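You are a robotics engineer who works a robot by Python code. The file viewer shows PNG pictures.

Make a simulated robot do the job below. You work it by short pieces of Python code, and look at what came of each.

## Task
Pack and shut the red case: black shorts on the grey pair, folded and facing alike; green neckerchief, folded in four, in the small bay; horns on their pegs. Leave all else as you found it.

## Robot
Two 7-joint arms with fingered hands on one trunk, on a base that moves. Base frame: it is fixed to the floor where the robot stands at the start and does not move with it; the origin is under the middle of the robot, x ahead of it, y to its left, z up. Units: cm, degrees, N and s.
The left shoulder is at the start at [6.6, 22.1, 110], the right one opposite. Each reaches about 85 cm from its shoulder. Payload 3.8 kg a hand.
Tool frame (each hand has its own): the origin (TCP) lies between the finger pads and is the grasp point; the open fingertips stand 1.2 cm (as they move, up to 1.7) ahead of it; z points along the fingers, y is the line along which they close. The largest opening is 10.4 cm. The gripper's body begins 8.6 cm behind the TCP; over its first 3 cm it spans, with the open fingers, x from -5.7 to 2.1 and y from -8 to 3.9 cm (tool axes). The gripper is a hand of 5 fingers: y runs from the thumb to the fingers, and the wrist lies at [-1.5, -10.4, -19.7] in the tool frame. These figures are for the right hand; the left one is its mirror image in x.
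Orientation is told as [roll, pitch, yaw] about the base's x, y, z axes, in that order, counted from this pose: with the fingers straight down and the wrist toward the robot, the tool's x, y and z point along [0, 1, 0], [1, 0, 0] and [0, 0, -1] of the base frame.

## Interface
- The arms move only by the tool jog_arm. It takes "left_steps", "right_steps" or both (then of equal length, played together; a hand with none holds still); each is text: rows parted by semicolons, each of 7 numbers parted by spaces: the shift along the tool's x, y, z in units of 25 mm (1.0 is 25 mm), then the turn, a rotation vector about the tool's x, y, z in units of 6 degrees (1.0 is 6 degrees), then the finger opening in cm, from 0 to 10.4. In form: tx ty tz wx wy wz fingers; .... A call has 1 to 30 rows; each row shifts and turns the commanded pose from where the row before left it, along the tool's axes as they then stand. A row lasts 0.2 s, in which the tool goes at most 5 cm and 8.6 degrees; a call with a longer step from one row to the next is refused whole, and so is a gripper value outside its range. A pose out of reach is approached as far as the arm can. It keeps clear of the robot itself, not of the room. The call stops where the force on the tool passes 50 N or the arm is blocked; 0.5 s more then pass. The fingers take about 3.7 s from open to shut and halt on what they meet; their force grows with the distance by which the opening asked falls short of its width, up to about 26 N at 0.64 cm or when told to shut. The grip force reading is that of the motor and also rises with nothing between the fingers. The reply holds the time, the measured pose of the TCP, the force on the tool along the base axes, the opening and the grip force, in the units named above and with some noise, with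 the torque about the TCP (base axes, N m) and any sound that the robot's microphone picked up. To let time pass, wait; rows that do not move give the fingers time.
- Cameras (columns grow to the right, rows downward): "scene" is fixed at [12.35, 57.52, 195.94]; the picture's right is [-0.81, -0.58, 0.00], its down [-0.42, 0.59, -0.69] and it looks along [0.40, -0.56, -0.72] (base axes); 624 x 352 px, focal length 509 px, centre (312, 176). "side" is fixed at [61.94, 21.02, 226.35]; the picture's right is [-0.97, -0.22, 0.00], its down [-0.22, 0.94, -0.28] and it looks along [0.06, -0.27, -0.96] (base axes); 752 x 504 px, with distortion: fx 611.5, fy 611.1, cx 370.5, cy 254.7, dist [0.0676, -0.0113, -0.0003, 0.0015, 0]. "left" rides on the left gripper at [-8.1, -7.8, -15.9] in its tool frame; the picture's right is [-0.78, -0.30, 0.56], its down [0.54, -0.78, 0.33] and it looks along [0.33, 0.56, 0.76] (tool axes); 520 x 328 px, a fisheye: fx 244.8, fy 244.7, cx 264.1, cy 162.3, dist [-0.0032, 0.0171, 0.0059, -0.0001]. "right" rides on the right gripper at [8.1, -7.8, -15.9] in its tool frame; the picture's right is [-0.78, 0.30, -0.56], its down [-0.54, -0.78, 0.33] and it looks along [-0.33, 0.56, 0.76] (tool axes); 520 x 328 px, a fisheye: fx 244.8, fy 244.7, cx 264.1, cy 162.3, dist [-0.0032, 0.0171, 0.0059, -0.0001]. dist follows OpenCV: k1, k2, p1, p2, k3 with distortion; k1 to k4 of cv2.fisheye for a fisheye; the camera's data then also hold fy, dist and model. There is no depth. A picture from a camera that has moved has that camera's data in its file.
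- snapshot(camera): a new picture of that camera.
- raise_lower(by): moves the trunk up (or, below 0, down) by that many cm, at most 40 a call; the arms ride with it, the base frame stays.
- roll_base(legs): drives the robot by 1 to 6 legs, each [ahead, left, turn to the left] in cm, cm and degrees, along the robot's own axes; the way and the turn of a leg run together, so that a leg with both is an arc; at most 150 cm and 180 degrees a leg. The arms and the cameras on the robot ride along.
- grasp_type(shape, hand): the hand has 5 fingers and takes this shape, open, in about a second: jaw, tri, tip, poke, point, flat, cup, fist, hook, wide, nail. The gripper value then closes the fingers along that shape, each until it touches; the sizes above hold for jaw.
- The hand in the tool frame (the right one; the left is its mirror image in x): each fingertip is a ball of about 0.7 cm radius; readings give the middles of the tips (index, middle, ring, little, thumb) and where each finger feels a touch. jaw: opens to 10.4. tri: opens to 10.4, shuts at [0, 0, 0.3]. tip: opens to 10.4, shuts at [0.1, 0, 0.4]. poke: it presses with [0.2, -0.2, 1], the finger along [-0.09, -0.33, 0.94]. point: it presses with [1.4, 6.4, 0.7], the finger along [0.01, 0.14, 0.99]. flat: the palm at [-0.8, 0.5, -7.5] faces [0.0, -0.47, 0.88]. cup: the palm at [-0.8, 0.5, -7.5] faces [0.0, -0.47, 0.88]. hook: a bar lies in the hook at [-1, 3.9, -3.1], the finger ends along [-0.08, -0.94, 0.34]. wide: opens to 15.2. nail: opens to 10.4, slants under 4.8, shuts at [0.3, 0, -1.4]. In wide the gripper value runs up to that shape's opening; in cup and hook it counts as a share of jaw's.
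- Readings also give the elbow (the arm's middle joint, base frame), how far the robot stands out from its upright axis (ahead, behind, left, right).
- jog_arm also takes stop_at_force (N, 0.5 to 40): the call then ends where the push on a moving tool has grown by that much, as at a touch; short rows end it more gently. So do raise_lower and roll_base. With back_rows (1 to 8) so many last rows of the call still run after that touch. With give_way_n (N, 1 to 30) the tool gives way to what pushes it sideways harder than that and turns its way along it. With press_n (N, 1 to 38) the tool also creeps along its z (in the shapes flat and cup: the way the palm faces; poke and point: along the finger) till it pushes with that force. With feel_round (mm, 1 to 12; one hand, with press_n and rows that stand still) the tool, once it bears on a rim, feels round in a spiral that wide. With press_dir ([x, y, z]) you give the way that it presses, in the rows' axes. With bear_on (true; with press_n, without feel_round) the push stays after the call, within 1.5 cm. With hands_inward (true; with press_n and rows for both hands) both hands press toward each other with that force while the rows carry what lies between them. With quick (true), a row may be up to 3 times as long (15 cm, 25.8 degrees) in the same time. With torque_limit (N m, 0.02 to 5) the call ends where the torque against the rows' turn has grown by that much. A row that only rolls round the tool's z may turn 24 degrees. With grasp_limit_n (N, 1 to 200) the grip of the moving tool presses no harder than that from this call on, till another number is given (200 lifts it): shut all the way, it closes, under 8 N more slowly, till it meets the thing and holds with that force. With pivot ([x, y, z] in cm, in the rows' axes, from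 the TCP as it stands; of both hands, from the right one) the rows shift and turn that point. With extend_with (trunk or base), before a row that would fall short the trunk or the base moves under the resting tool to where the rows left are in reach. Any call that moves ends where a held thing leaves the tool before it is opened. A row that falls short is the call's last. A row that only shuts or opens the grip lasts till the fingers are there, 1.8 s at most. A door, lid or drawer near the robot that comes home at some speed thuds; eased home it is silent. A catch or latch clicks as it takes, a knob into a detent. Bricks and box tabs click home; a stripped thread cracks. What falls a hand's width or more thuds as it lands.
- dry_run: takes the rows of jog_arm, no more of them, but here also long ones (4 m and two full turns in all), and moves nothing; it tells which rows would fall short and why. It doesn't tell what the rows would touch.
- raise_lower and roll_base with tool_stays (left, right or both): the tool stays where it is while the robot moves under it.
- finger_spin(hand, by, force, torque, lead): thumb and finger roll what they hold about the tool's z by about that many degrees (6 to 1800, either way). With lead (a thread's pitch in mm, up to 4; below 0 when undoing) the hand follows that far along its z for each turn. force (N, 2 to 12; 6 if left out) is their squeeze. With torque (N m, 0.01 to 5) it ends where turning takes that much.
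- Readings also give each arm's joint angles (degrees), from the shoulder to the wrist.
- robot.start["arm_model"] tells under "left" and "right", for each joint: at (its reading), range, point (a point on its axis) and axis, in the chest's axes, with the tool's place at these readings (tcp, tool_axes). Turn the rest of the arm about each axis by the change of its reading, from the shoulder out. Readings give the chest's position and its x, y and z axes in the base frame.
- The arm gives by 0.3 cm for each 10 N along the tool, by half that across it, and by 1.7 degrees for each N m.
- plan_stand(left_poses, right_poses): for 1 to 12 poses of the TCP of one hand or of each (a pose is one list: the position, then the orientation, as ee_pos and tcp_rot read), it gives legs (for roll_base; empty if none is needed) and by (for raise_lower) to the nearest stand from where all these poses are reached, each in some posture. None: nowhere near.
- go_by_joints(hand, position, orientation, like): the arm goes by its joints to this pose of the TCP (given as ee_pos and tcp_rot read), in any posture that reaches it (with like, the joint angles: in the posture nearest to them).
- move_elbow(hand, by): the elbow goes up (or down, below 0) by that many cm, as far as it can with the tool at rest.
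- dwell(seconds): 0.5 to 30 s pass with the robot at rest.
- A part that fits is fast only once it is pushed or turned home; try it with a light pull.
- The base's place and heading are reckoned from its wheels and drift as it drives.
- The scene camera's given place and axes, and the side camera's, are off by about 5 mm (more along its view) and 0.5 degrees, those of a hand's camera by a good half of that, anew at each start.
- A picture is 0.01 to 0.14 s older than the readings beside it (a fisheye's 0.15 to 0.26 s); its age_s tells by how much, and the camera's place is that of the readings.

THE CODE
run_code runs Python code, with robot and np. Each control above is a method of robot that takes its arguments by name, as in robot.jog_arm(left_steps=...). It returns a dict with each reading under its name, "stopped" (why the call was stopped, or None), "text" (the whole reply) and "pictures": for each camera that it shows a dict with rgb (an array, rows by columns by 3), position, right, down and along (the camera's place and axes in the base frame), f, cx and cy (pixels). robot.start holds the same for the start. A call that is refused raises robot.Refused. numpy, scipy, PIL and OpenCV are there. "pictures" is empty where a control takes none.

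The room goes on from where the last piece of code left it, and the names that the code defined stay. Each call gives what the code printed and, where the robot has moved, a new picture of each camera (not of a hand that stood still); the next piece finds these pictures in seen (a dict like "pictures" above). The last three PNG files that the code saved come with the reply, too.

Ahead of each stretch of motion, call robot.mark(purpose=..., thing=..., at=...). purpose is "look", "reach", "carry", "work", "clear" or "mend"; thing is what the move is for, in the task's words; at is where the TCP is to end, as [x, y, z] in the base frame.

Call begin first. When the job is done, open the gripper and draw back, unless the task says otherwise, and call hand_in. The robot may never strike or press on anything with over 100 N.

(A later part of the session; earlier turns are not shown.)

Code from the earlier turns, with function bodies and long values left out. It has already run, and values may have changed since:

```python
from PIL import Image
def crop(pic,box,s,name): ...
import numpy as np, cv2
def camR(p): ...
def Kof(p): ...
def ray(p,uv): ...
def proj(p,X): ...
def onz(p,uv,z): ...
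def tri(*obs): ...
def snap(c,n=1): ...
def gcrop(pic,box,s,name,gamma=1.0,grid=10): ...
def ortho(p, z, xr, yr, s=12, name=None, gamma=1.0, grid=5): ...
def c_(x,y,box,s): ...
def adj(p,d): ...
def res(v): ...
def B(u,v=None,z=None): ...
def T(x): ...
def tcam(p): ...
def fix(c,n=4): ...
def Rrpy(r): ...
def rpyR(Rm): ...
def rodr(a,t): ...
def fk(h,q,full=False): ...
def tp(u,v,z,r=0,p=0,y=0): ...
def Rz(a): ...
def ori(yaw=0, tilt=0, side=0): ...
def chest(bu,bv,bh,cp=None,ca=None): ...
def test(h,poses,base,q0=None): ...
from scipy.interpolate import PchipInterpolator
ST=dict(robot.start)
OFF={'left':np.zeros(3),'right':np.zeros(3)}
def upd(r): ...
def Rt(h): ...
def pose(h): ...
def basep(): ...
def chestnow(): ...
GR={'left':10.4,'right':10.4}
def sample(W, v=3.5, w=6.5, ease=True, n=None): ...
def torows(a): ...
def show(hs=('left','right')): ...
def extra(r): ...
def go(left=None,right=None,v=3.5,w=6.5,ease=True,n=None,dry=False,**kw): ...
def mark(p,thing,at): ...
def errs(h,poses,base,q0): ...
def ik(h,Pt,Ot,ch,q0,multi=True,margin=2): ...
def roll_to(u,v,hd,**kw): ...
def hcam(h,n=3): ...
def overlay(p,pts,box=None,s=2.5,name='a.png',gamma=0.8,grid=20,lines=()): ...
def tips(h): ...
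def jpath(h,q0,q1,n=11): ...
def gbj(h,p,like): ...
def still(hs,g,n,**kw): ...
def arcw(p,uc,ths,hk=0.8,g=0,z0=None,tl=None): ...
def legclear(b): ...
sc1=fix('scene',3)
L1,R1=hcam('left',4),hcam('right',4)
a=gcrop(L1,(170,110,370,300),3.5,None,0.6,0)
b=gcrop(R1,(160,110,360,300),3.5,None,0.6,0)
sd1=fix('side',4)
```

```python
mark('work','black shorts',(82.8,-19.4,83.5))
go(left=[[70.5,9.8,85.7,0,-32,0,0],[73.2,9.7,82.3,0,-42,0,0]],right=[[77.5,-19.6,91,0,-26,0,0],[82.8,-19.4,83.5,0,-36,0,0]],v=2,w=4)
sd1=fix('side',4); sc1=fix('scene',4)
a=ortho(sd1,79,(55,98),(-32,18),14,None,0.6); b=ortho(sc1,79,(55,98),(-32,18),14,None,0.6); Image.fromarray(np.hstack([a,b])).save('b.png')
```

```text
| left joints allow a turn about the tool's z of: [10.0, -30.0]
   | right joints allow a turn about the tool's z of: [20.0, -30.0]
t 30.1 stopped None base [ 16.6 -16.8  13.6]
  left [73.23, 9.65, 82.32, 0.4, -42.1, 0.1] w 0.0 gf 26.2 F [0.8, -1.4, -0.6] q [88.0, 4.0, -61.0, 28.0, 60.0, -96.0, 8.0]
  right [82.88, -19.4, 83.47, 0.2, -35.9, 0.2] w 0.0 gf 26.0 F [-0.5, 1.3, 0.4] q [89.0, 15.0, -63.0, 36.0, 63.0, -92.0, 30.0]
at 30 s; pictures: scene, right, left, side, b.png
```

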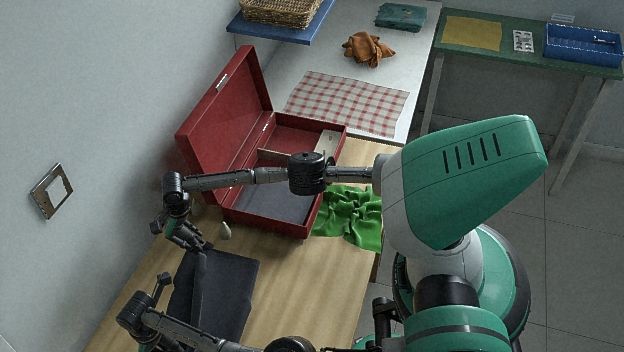

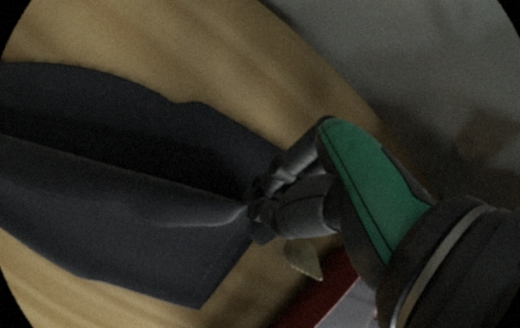

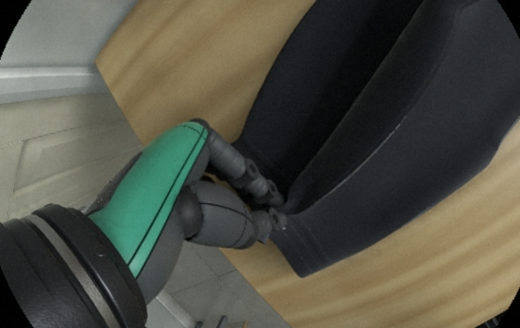

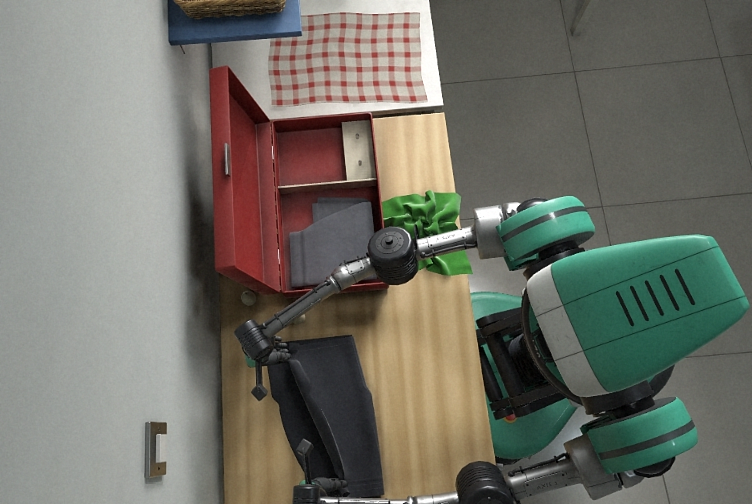

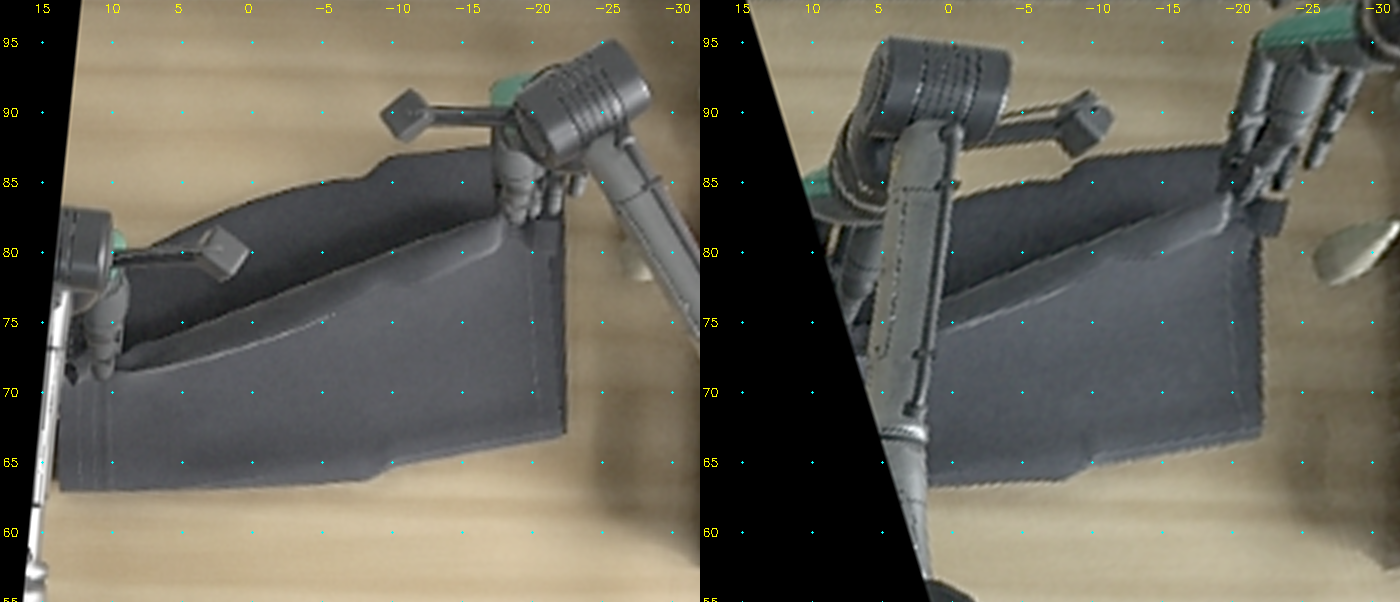

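```python
mark('work','black shorts',(83.6,-19.4,82.1))
go(left=[[73.8,9.7,81.3,0,-42,0,0]],right=[[83.6,-19.4,82.1,0,-36,0,0]],v=1.0)
mark('clear','black shorts',(85.5,-18.5,91))
r=still(('left','right'),2.2,1)
go(left=[[76,9.7,83,0,-30,0,2.5],[77.5,9,89.5,0,-10,0,3]],right=[[85.8,-19.3,83.8,0,-24,0,2.5],[86.5,-18.5,90.5,0,-6,0,3]],v=1.8,w=5)
def views(z=79,xr=(55,98),yr=(-32,18),s=14,g=0.6,name='b.png',n=4):
    global sd1,sc1
    sd1=fix('side',n); sc1=fix('scene',n)
    a=ortho(sd1,z,xr,yr,s,None,g); b=ortho(sc1,z,xr,yr,s,None,g); Image.fromarray(np.hstack([a,b])).save(name)
views()
```

```text
| left joints allow a turn about the tool's z of: [0.0, -20.0]
   | right joints allow a turn about the tool's z of: [10.0, -20.0]
t 31.4 stopped None base [ 16.6 -16.8  13.6]
  left [73.78, 9.65, 81.3, -0.2, -42.1, 0.1] w 0.0 gf 25.8 F [0.9, -1.2, -0.6] q [91.0, -2.0, -61.0, 15.0, 60.0, -92.0, 2.0]
  right [83.6, -19.4, 82.09, 0.2, -35.9, 0.2] w 0.0 gf 26.1 F [-0.6, 1.6, 0.6] q [90.0, 11.0, -63.0, 27.0, 63.0, -89.0, 26.0]
   | left joints allow a turn about the tool's z of: [0.0, -20.0]
   | right joints allow a turn about the tool's z of: [10.0, -20.0]
t 32.5 stopped None base [ 16.6 -16.8  13.6]
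  left [73.79, 9.69, 81.31, -0.2, -42.1, 0.1] w 2.28 gf 0.1 F [0.7, -0.5, -0.6] q [91.0, -2.0, -61.0, 15.0, 60.0, -92.0, 2.0]
  right [83.6, -19.43, 82.09, 0.1, -36.0, 0.2] w 2.19 gf 0.0 F [-0.2, 0.8, 0.8] q [90.0, 11.0, -63.0, 27.0, 63.0, -89.0, 26.0]
   | left joints allow a turn about the tool's z of: [60.0, -80.0]
   | right joints allow a turn about the tool's z of: [60.0, -80.0]
t 34.5 stopped None base [ 16.6 -16.8  13.6]
  left [77.5, 9.0, 89.5, 0.0, -9.8, 0.1] w 2.91 gf 0.0 F [0.2, -0.4, -0.1] q [82.0, 25.0, -58.0, 74.0, 54.0, -82.0, 26.0]
  right [86.53, -18.46, 90.54, -0.0, -6.1, -0.1] w 2.85 gf 0.0 F [0.1, 1.0, 0.7] q [88.0, 31.0, -66.0, 72.0, 50.0, -82.0, 50.0]
at 35 s; pictures: scene, right, left, side, b.png
```

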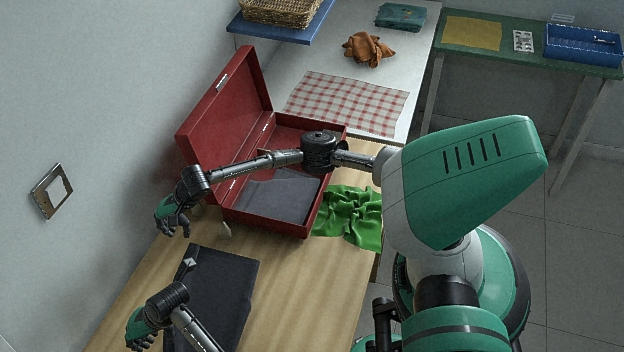

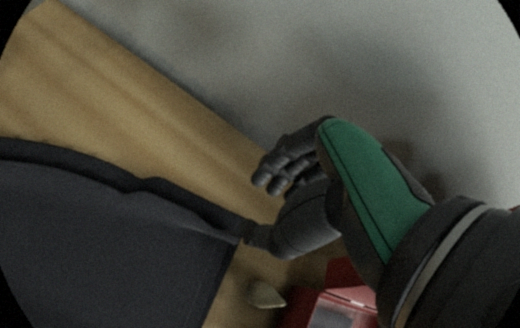

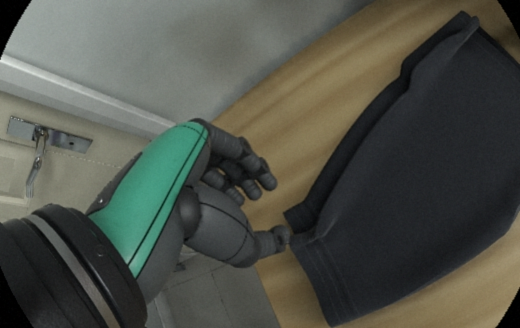

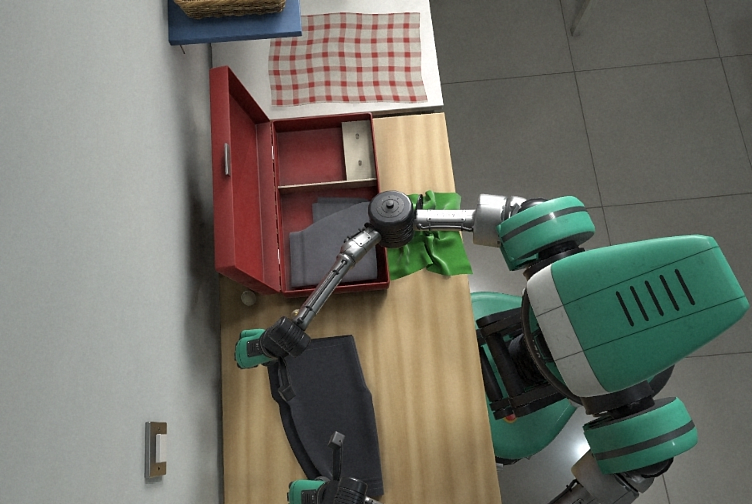

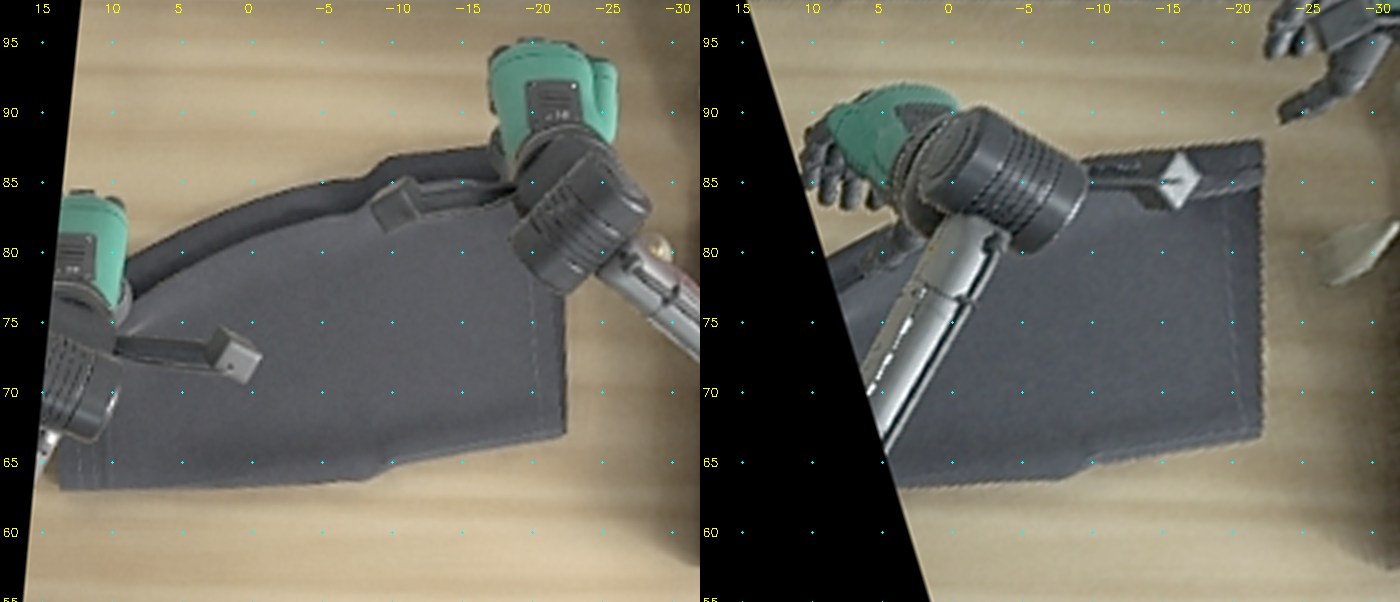

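```python
L1,R1=hcam('left',10),hcam('right',10)
def enh(im,lo=20,hi=130): return np.clip((im.astype(float)-lo)*255/(hi-lo),0,255).astype(np.uint8)
Image.fromarray(enh(gcrop(L1,(250,0,520,328),3.6,None,1,0))).save('a.png')
Image.fromarray(enh(gcrop(R1,(0,120,300,328),4,None,1,0),10,110)).save('c.png')
a=ortho(L1,79.2,(58,94),(-26,18),16,None,1); b=ortho(R1,79.7,(58,94),(-26,18),16,None,1); Image.fromarray(enh(np.hstack([a,b]),10,120)).save('b.png')
```

```text
at 35 s; pictures: a.png, c.png, b.png
```

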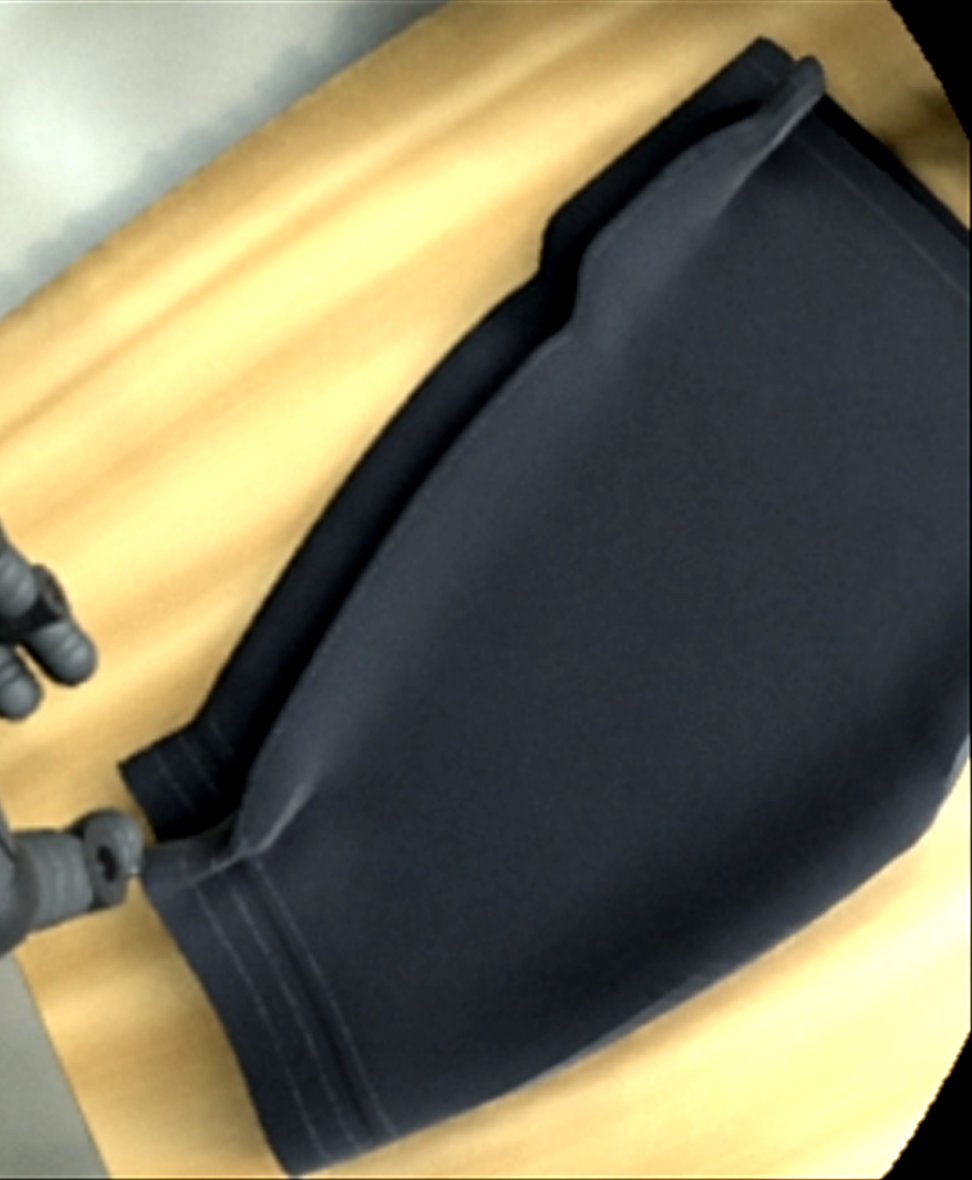

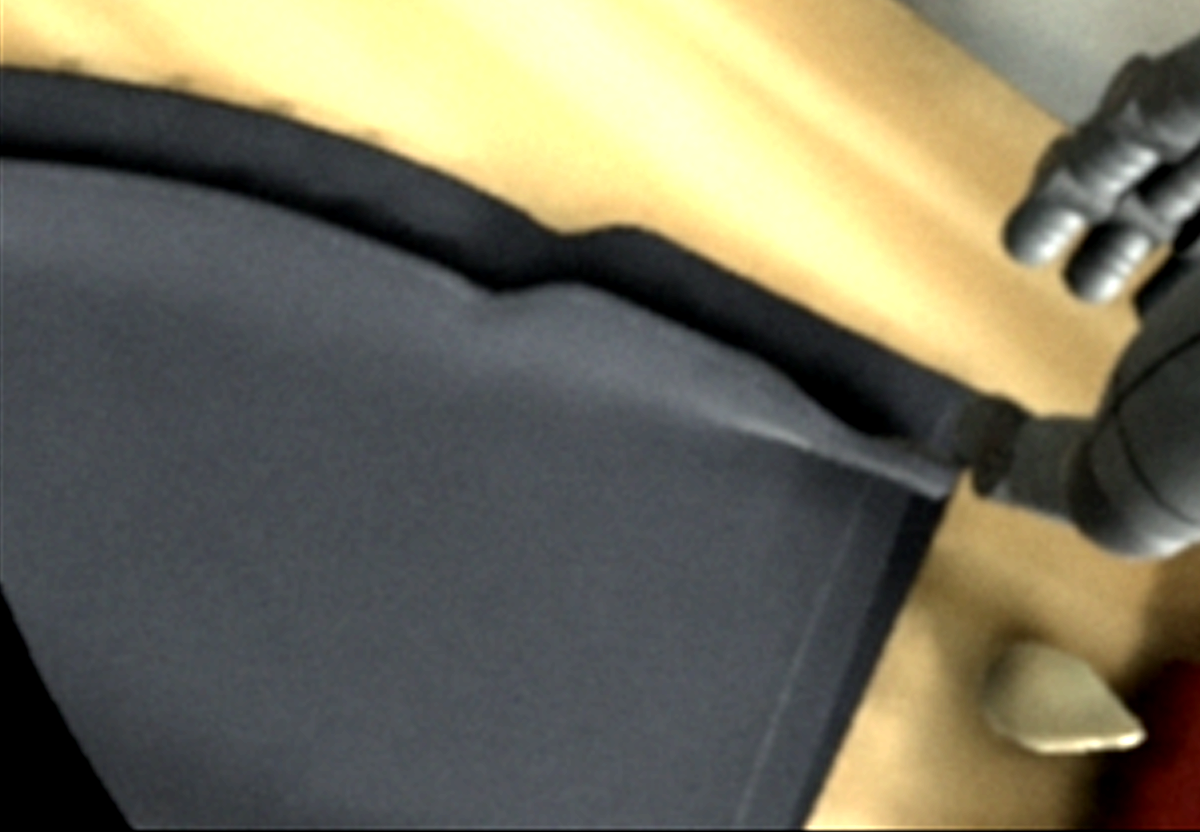

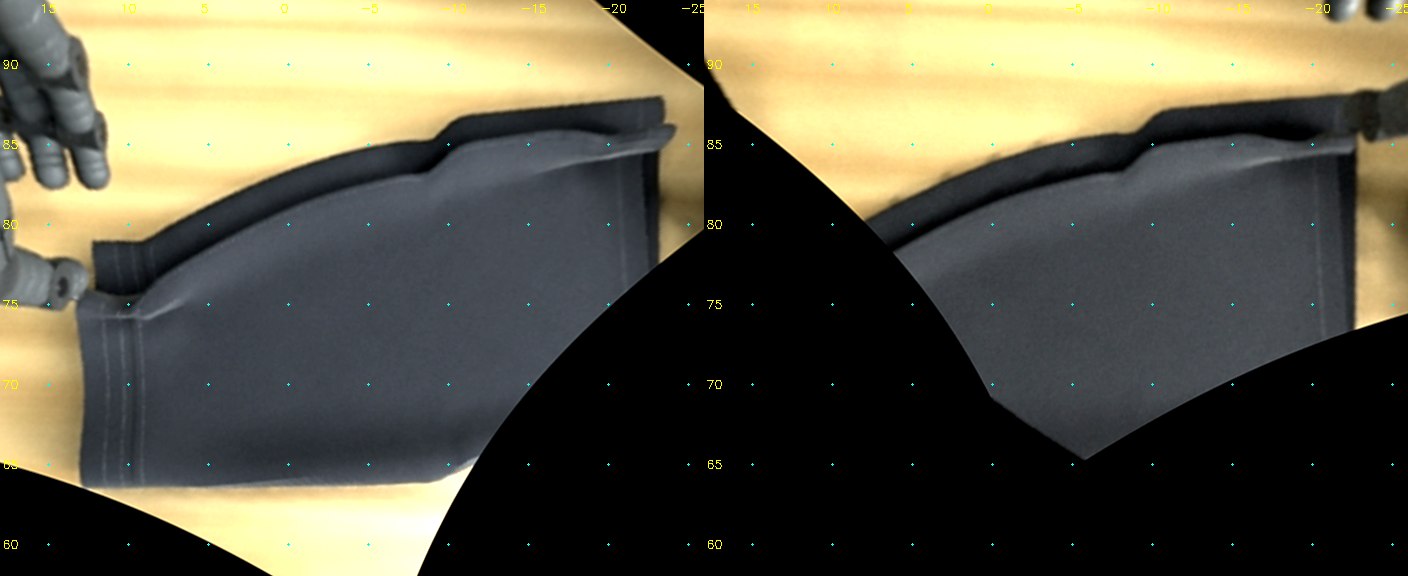

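```python
def camc(h,p):
    s=1 if h=='right' else -1
    return np.array(p[:3])+ori(*p[3:6])@np.array([8.5*s,-8.5,-16.9])
def camgap(S): return min(np.linalg.norm(camc('left',a)-camc('right',b)) for a,b in zip(S['left'],S['right']))
for gl,gr in [([66.5,-8,79.3,74,0,-14],[80.6,-8,79.8,92,0,5]),([66.5,-8,79.3,70,0,-15],[80.6,-8,79.8,92,0,3])]:
    up=np.array([0,0,4,0,0,0]); hi=np.array([-2,0,26,0,0,0])
    S=go(left=[[69,0,89,35,-2,-8,3.5],list(gl+up)+[3.5],gl+[3.5],list(gl+hi)+[3.5]],right=[[84,-12,89,50,-2,2,3.5],list(gr+up)+[3.5],gr+[3.5],list(gr+hi)+[3.5]],dry=True,v=4.5,w=8)
    print(camgap(S))
```

```text
37 rows: every row is in reach
left fingertips at the last pose, as now bent (base frame): [[65.5, 15.0, 82.4], [63.9, 14.9, 82.0], [62.2, 14.9, 82.0], [60.4, 15.0, 82.7], [65.1, 10.5, 82.3]]
right fingertips at the last pose, as now bent (base frame): [[77.3, 19.8, 82.7], [78.9, 20.4, 82.5], [80.5, 21.0, 82.8], [81.9, 21.8, 83.8], [79.4, 15.9, 82.7]]
5.703911722334469
37 rows: every row is in reach
left fingertips at the last pose, as now bent (base frame): [[65.7, 15.0, 82.4], [64.0, 15.0, 82.0], [62.4, 15.0, 81.9], [60.5, 15.3, 82.7], [65.0, 10.5, 82.4]]
right fingertips at the last pose, as now bent (base frame): [[77.3, 19.8, 82.6], [78.9, 20.4, 82.6], [80.5, 21.0, 82.9], [81.9, 21.8, 84.0], [79.4, 15.9, 82.7]]
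6.014358079956314
at 35 s; pictures: scene, side
```

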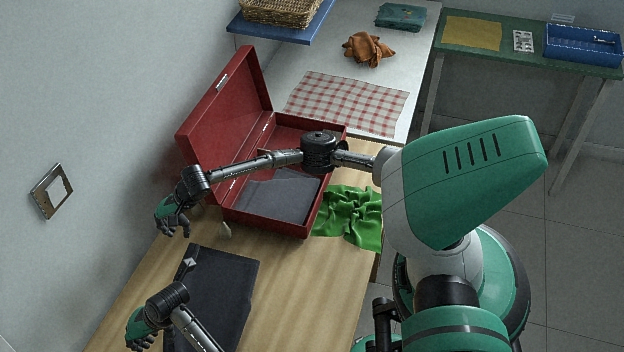

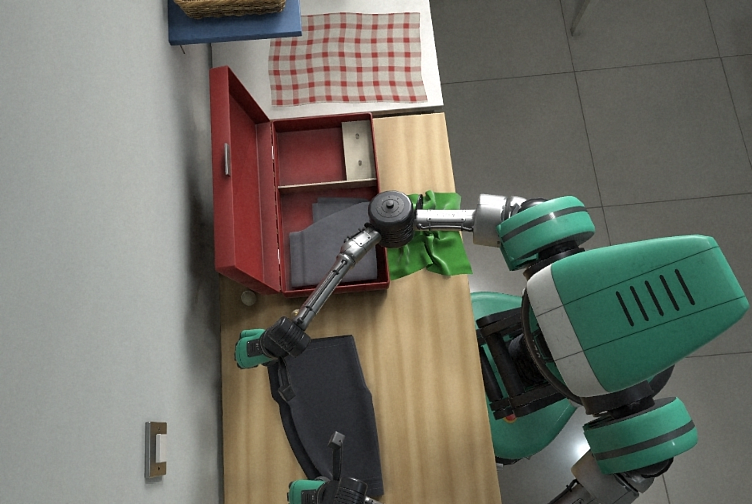

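```python
def dry(left=None,right=None,sub=2):
    W={h:x for h,x in(('left',left),('right',right)) if x is not None}; rows={}; S={}
    for h,x in W.items():
        a=np.array([np.r_[pose(h),GR[h]]]+[list(y) for y in x],float)
        a=PchipInterpolator(np.arange(len(a)),a)(np.linspace(0,len(a)-1,min(30,(len(a)-1)*sub)+1)); rows[h]=torows(a); S[h]=a
    r=robot.dry_run(**{h+'_steps':';'.join(x) for h,x in rows.items()})
    print(len(a)-1,'rows:',' / '.join(l for l in r['text'].split('\n') if 'fingertips' not in l)); return S
for du in (0,1,2,3,5):
    gl=[66.5+du,-8,79.3,74,0,-14]; gr=[80.6,-8,79.8,92,0,5]
    S=dry(left=[[69,0,89,35,-2,-8,3.5],list(gl+up)+[3.5],gl+[3.5],list(gl+hi)+[3.5]],right=[[84,-12,89,50,-2,2,3.5],list(gr+up)+[3.5],gr+[3.5],list(gr+hi)+[3.5]],sub=4)
    print(du,camgap(S))
```

```text
16 rows: every row is in reach
0 5.713925522895614
16 rows: every row is in reach
1 4.7992025279283075
16 rows: every row is in reach
2 3.811821301904989
16 rows: every row is in reach
3 2.8333052026281673
16 rows: every row is in reach
5 1.01138115387139
at 35 s; pictures: scene, side
```

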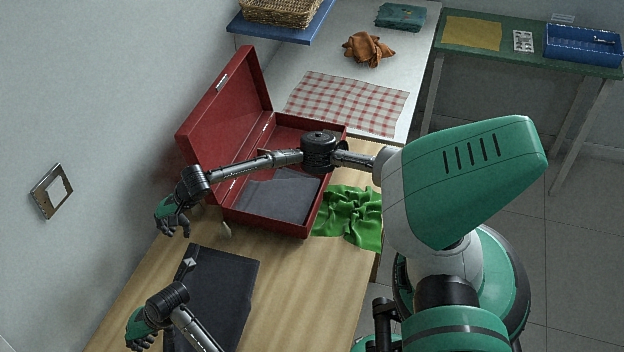

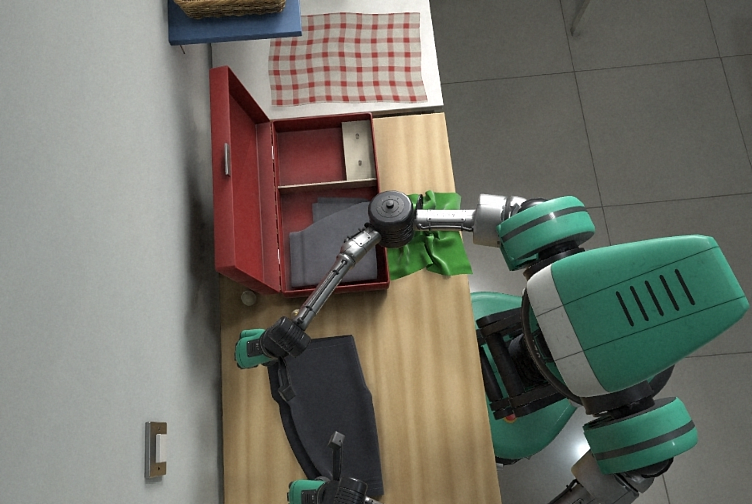

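```python
mark('reach','black shorts',(80.7,-8,80))
S=sample({'left':[[68.5,0,88,38,-2,-10,3.6],[66.4,-8,83.5,74,0,-15,3.6]],'right':[[84,-12,88.5,50,-2,3,3.6],[80.7,-8,84,92,0,5,3.6]]},3.5,7); print(camgap(S))
go(left=[[68.5,0,88,38,-2,-10,3.6],[66.4,-8,83.5,74,0,-15,3.6]],right=[[84,-12,88.5,50,-2,3,3.6],[80.7,-8,84,92,0,5,3.6]],w=7)
L1,R1=hcam('left',5),hcam('right',5)
a=ortho(L1,78.9,(58,94),(-26,18),16,None,0.7); b=ortho(R1,79.6,(58,94),(-26,18),16,None,0.7); Image.fromarray(np.hstack([a,b])).save('a.png')
views()
```

```text
6.2963992203416215
   | left joints allow a turn about the tool's z of: [140.0, -30.0]
   | right joints allow a turn about the tool's z of: [130.0, -10.0]
t 38.0 stopped None base [ 16.6 -16.8  13.6]
  left [66.35, -7.96, 83.51, 74.1, 0.1, -15.2] w 3.51 gf 0.0 F [-0.1, -0.1, 0.3] q [84.0, 8.0, -86.0, 95.0, 39.0, -115.0, 143.0]
  right [80.66, -8.06, 83.87, 92.0, -0.1, 5.0] w 3.51 gf 0.0 F [0.4, 0.1, 0.2] q [84.0, 14.0, -58.0, 41.0, 92.0, -78.0, -58.0]
at 38 s; pictures: scene, right, left, side, a.png, b.png
```

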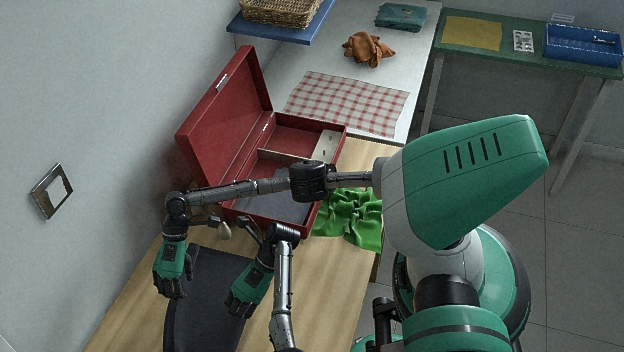

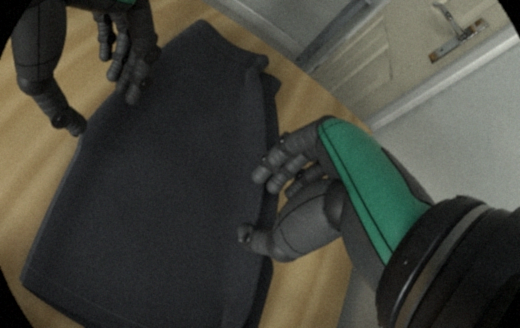

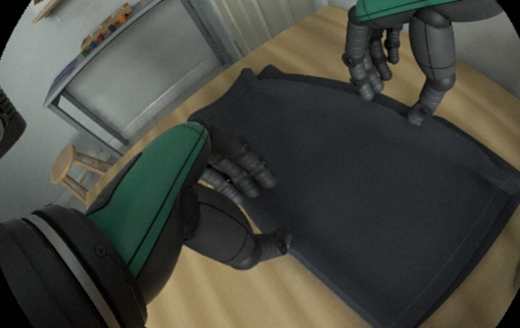

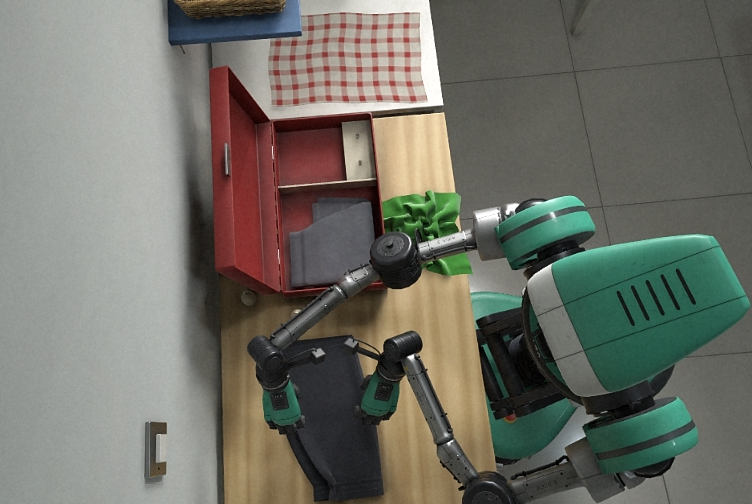

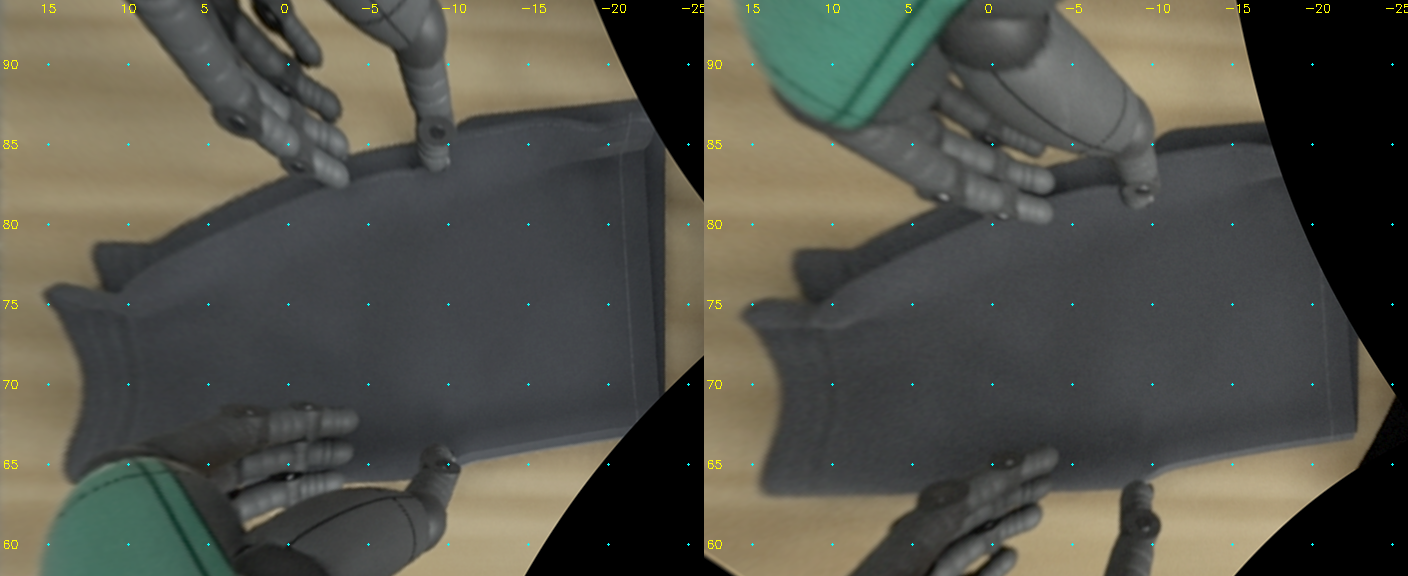

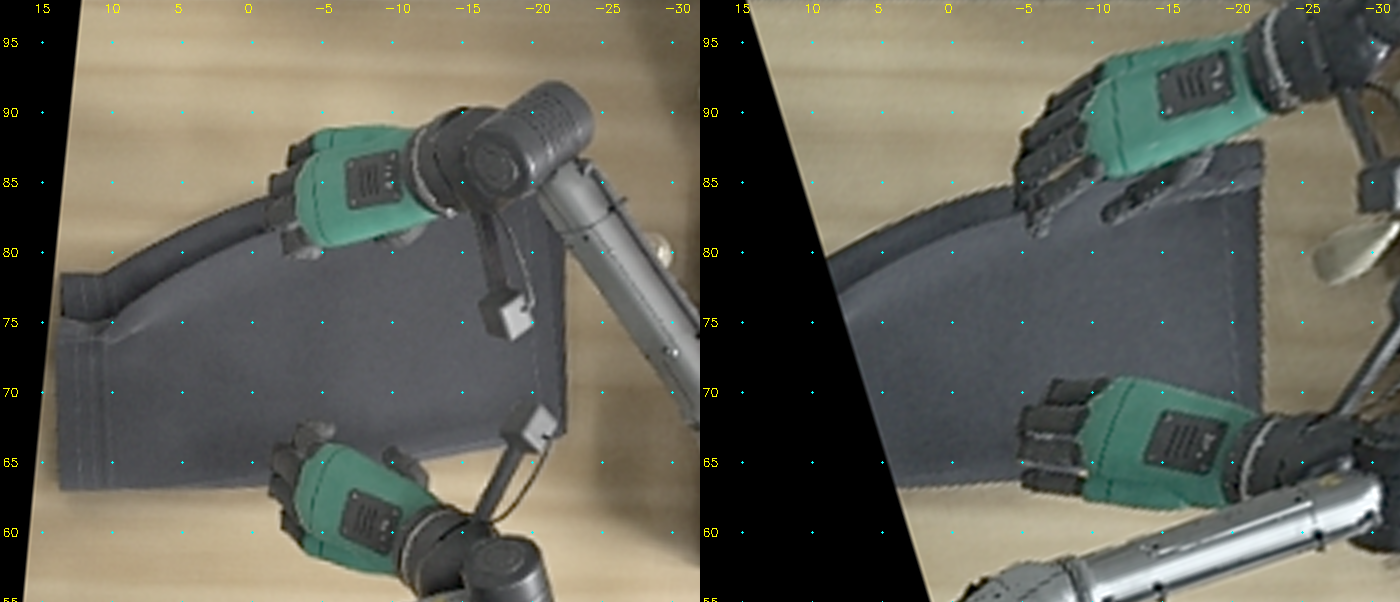

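```python
pts=list(tips('left'))+list(tips('right'))
a=overlay(sd1,pts,(250,330,420,450),5,None,0.55,10); b=overlay(sc1,pts,(140,240,280,330),5,None,0.55,10)
b=np.pad(b,((0,a.shape[0]-b.shape[0]),(0,0),(0,0))); Image.fromarray(np.hstack([a,b])).save('a.png')
a=overlay(L1,pts,(180,40,480,280),2.6,None,0.6,20); b=overlay(R1,pts,(30,40,330,280),2.6,None,0.6,20); Image.fromarray(np.hstack([a,b])).save('b.png')
```

```text
at 38 s; pictures: a.png, b.png
```

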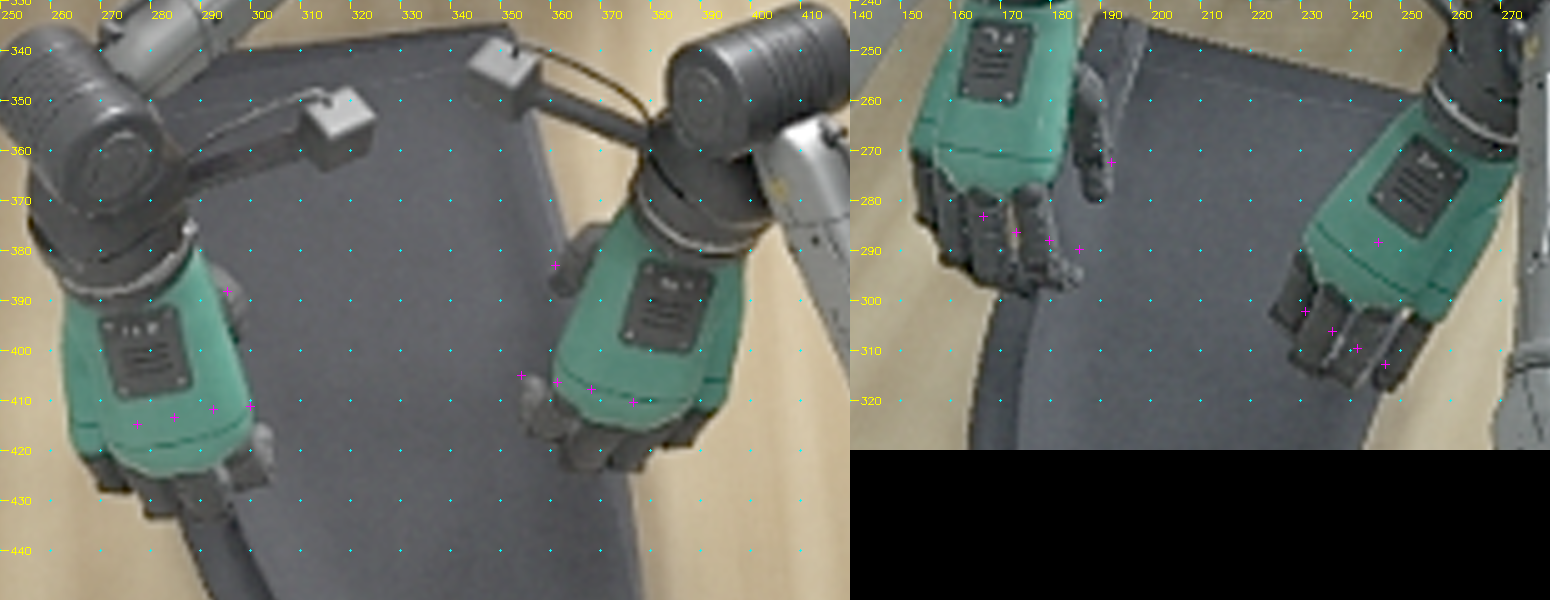

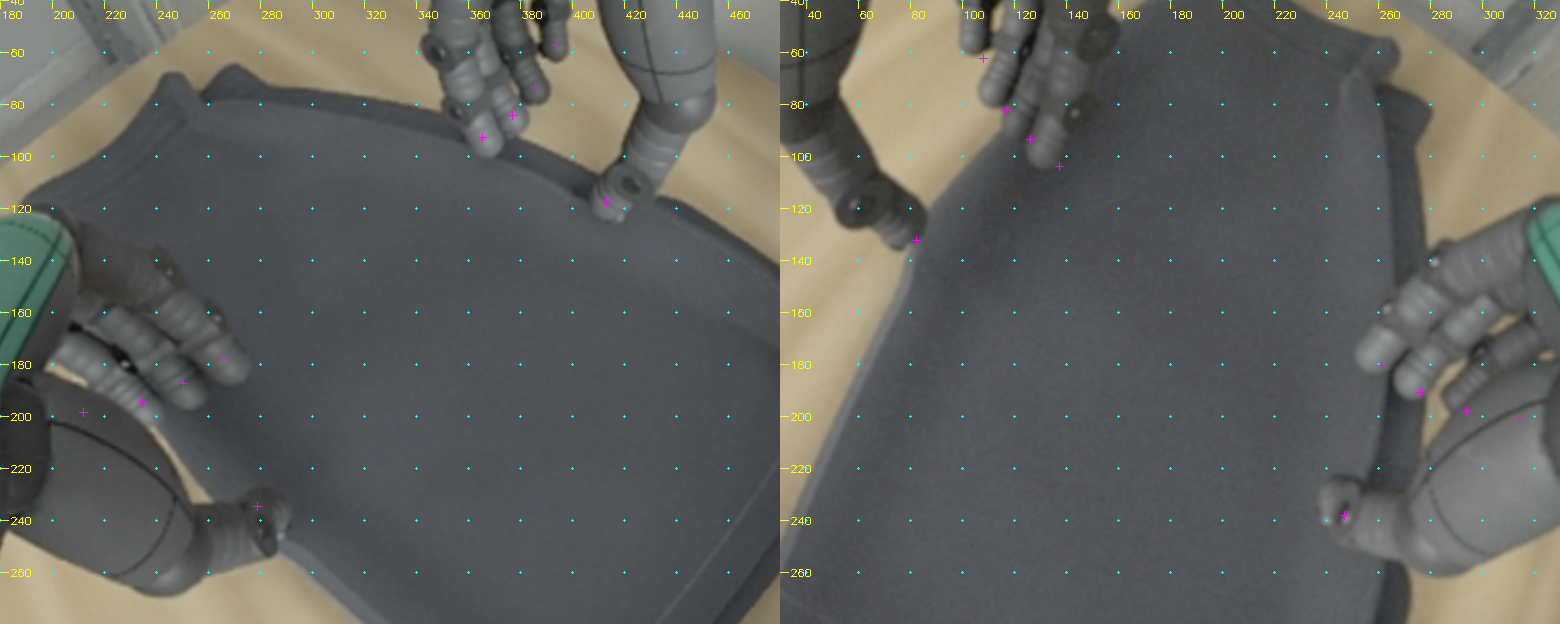

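```python
OFF['right']+=np.array([0.2,0.8,-0.7]); OFF['left']+=np.array([-0.45,0.8,0])
go(left=[[66.8,-8,81.6,74,0,-15,3.6],[66.9,-8,80.0,74,0,-15,3.6]],right=[[80.7,-8,81.5,92,0,5,3.6],[80.7,-8,79.8,92,0,5,3.6]],v=1.5)
def pressdown(hs,f=3,n=5,tries=4):
    base={h:ST[h+'_wrist_force'][2] for h in hs}
    for i in range(tries):
        r=upd(robot.jog_arm(**{h+'_steps':';'.join(['0 0 0 0 0 0 %.2f'%GR[h]]*n) for h in hs},press_n=f))
        if all(ST[h+'_wrist_force'][2]-base[h]>f*0.6 for h in hs): break
        n=4
    extra(r); show(hs)
pressdown(('left','right'),4,7)
```

```text
| left joints allow a turn about the tool's z of: [300.0, -40.0]
   | right joints allow a turn about the tool's z of: [130.0, -10.0]
t 39.3 stopped None base [ 16.6 -16.8  13.6]
  left [66.93, -8.04, 80.08, 74.0, -0.3, -14.7] w 3.51 gf 0.1 F [0.3, 0.1, 1.4] q [84.0, 5.0, -91.0, 89.0, 40.0, -110.0, 145.0]
  right [80.64, -7.98, 79.85, 92.0, -0.1, 5.1] w 3.51 gf 0.1 F [0.1, 0.6, 0.4] q [80.0, 14.0, -58.0, 41.0, 91.0, -76.0, -61.0]
   | left joints allow a turn about the tool's z of: [300.0, -40.0]
   | right joints allow a turn about the tool's z of: [130.0, -10.0]
t 43.5 stopped None base [ 16.6 -16.8  13.6]
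  left [67.02, -8.09, 79.79, 73.9, -0.1, -14.7] w 3.54 gf 0.2 F [0.9, 0.6, 3.9] q [84.0, 5.0, -91.0, 88.0, 40.0, -109.0, 144.0]
  right [80.65, -8.02, 79.27, 91.9, -0.0, 4.9] w 3.6 gf 0.1 F [1.4, 0.3, 3.5] q [80.0, 14.0, -58.0, 40.0, 91.0, -75.0, -61.0]
at 44 s; pictures: scene, right, left, side
```

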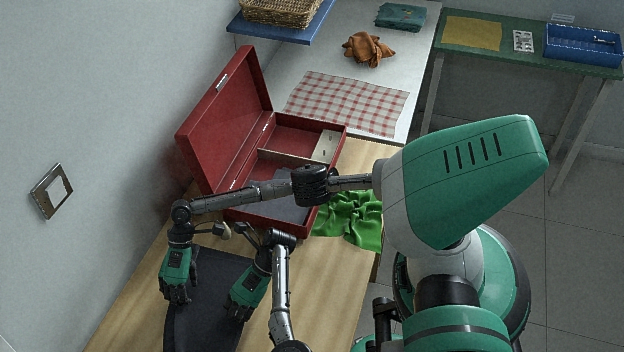

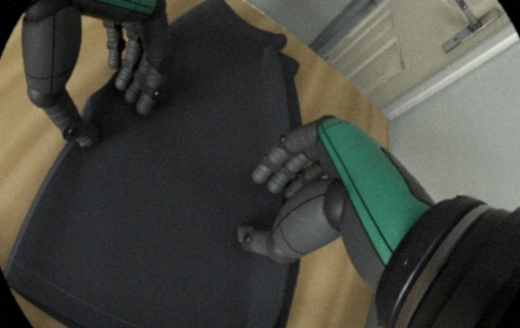

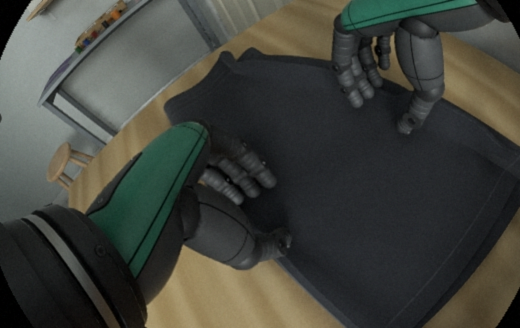

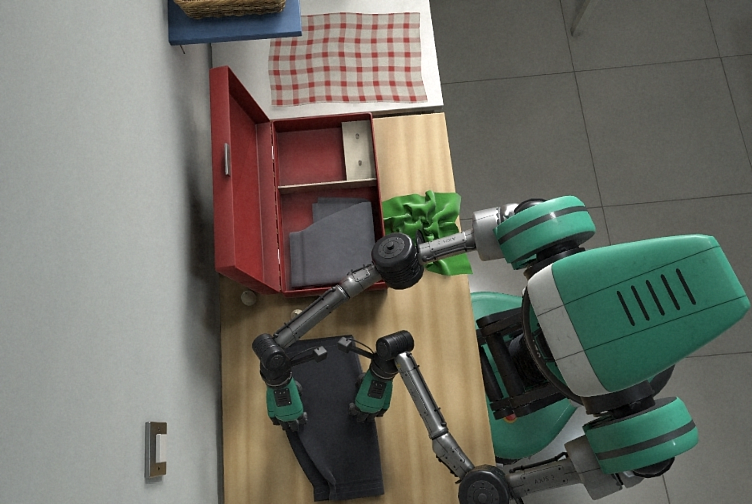

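```python
mark('work','black shorts',pose('right'))
r=still(('left','right'),0,1,press_n=4)
if ST['left_grip_width']>0.6 or ST['right_grip_width']>0.6: r=still(('left','right'),0,1,press_n=4)
L1,R1=hcam('left',4),hcam('right',4)
a=gcrop(L1,(150,20,520,328),2,None,0.6,0); b=gcrop(R1,(0,20,370,328),2,None,0.6,0); Image.fromarray(np.hstack([a,b])).save('a.png')
pl,pr=pose('left'),pose('right')
mark('carry','black shorts',pr+[0,0,7,0,0,0])
go(left=[list(pl+[0,0,6.5,0,0,0])+[0]],right=[list(pr+[0,0,7,0,0,0])+[0]],v=1.3)
L1,R1=hcam('left',4),hcam('right',4)
a=gcrop(L1,(150,20,520,328),2,None,0.6,0); b=gcrop(R1,(0,20,370,328),2,None,0.6,0); Image.fromarray(np.hstack([a,b])).save('b.png')
views(name='c.png')
```

```text
| left joints allow a turn about the tool's z of: [300.0, -40.0]
   | right joints allow a turn about the tool's z of: [120.0, -10.0]
t 46.0 stopped None base [ 16.6 -16.8  13.6]
  left [67.05, -8.09, 79.57, 73.9, -0.3, -14.7] w 0.0 gf 25.8 F [0.4, 1.0, 3.3] q [84.0, 5.0, -91.0, 88.0, 40.0, -109.0, 144.0]
  right [80.59, -8.05, 79.22, 91.9, -0.1, 4.9] w 0.0 gf 25.8 F [0.4, 0.4, 3.6] q [80.0, 14.0, -58.0, 40.0, 91.0, -75.0, -61.0]
   | left joints allow a turn about the tool's z of: [140.0, -30.0]
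   | right joints allow a turn about the tool's z of: [130.0, -10.0]
t 47.9 stopped None base [ 16.6 -16.8  13.6]
  left [67.08, -8.11, 85.98, 74.0, -0.3, -14.8] w 0.0 gf 3.3 F [-0.1, -0.2, 0.2] q [93.0, 5.0, -90.0, 92.0, 49.0, -112.0, 145.0]
  right [80.59, -7.97, 86.12, 92.0, -0.1, 5.0] w 0.0 gf 26.2 F [-0.1, 0.7, -0.1] q [84.0, 17.0, -56.0, 46.0, 91.0, -81.0, -55.0]
at 54 s; pictures: scene, right, left, side, a.png, b.png, c.png
```

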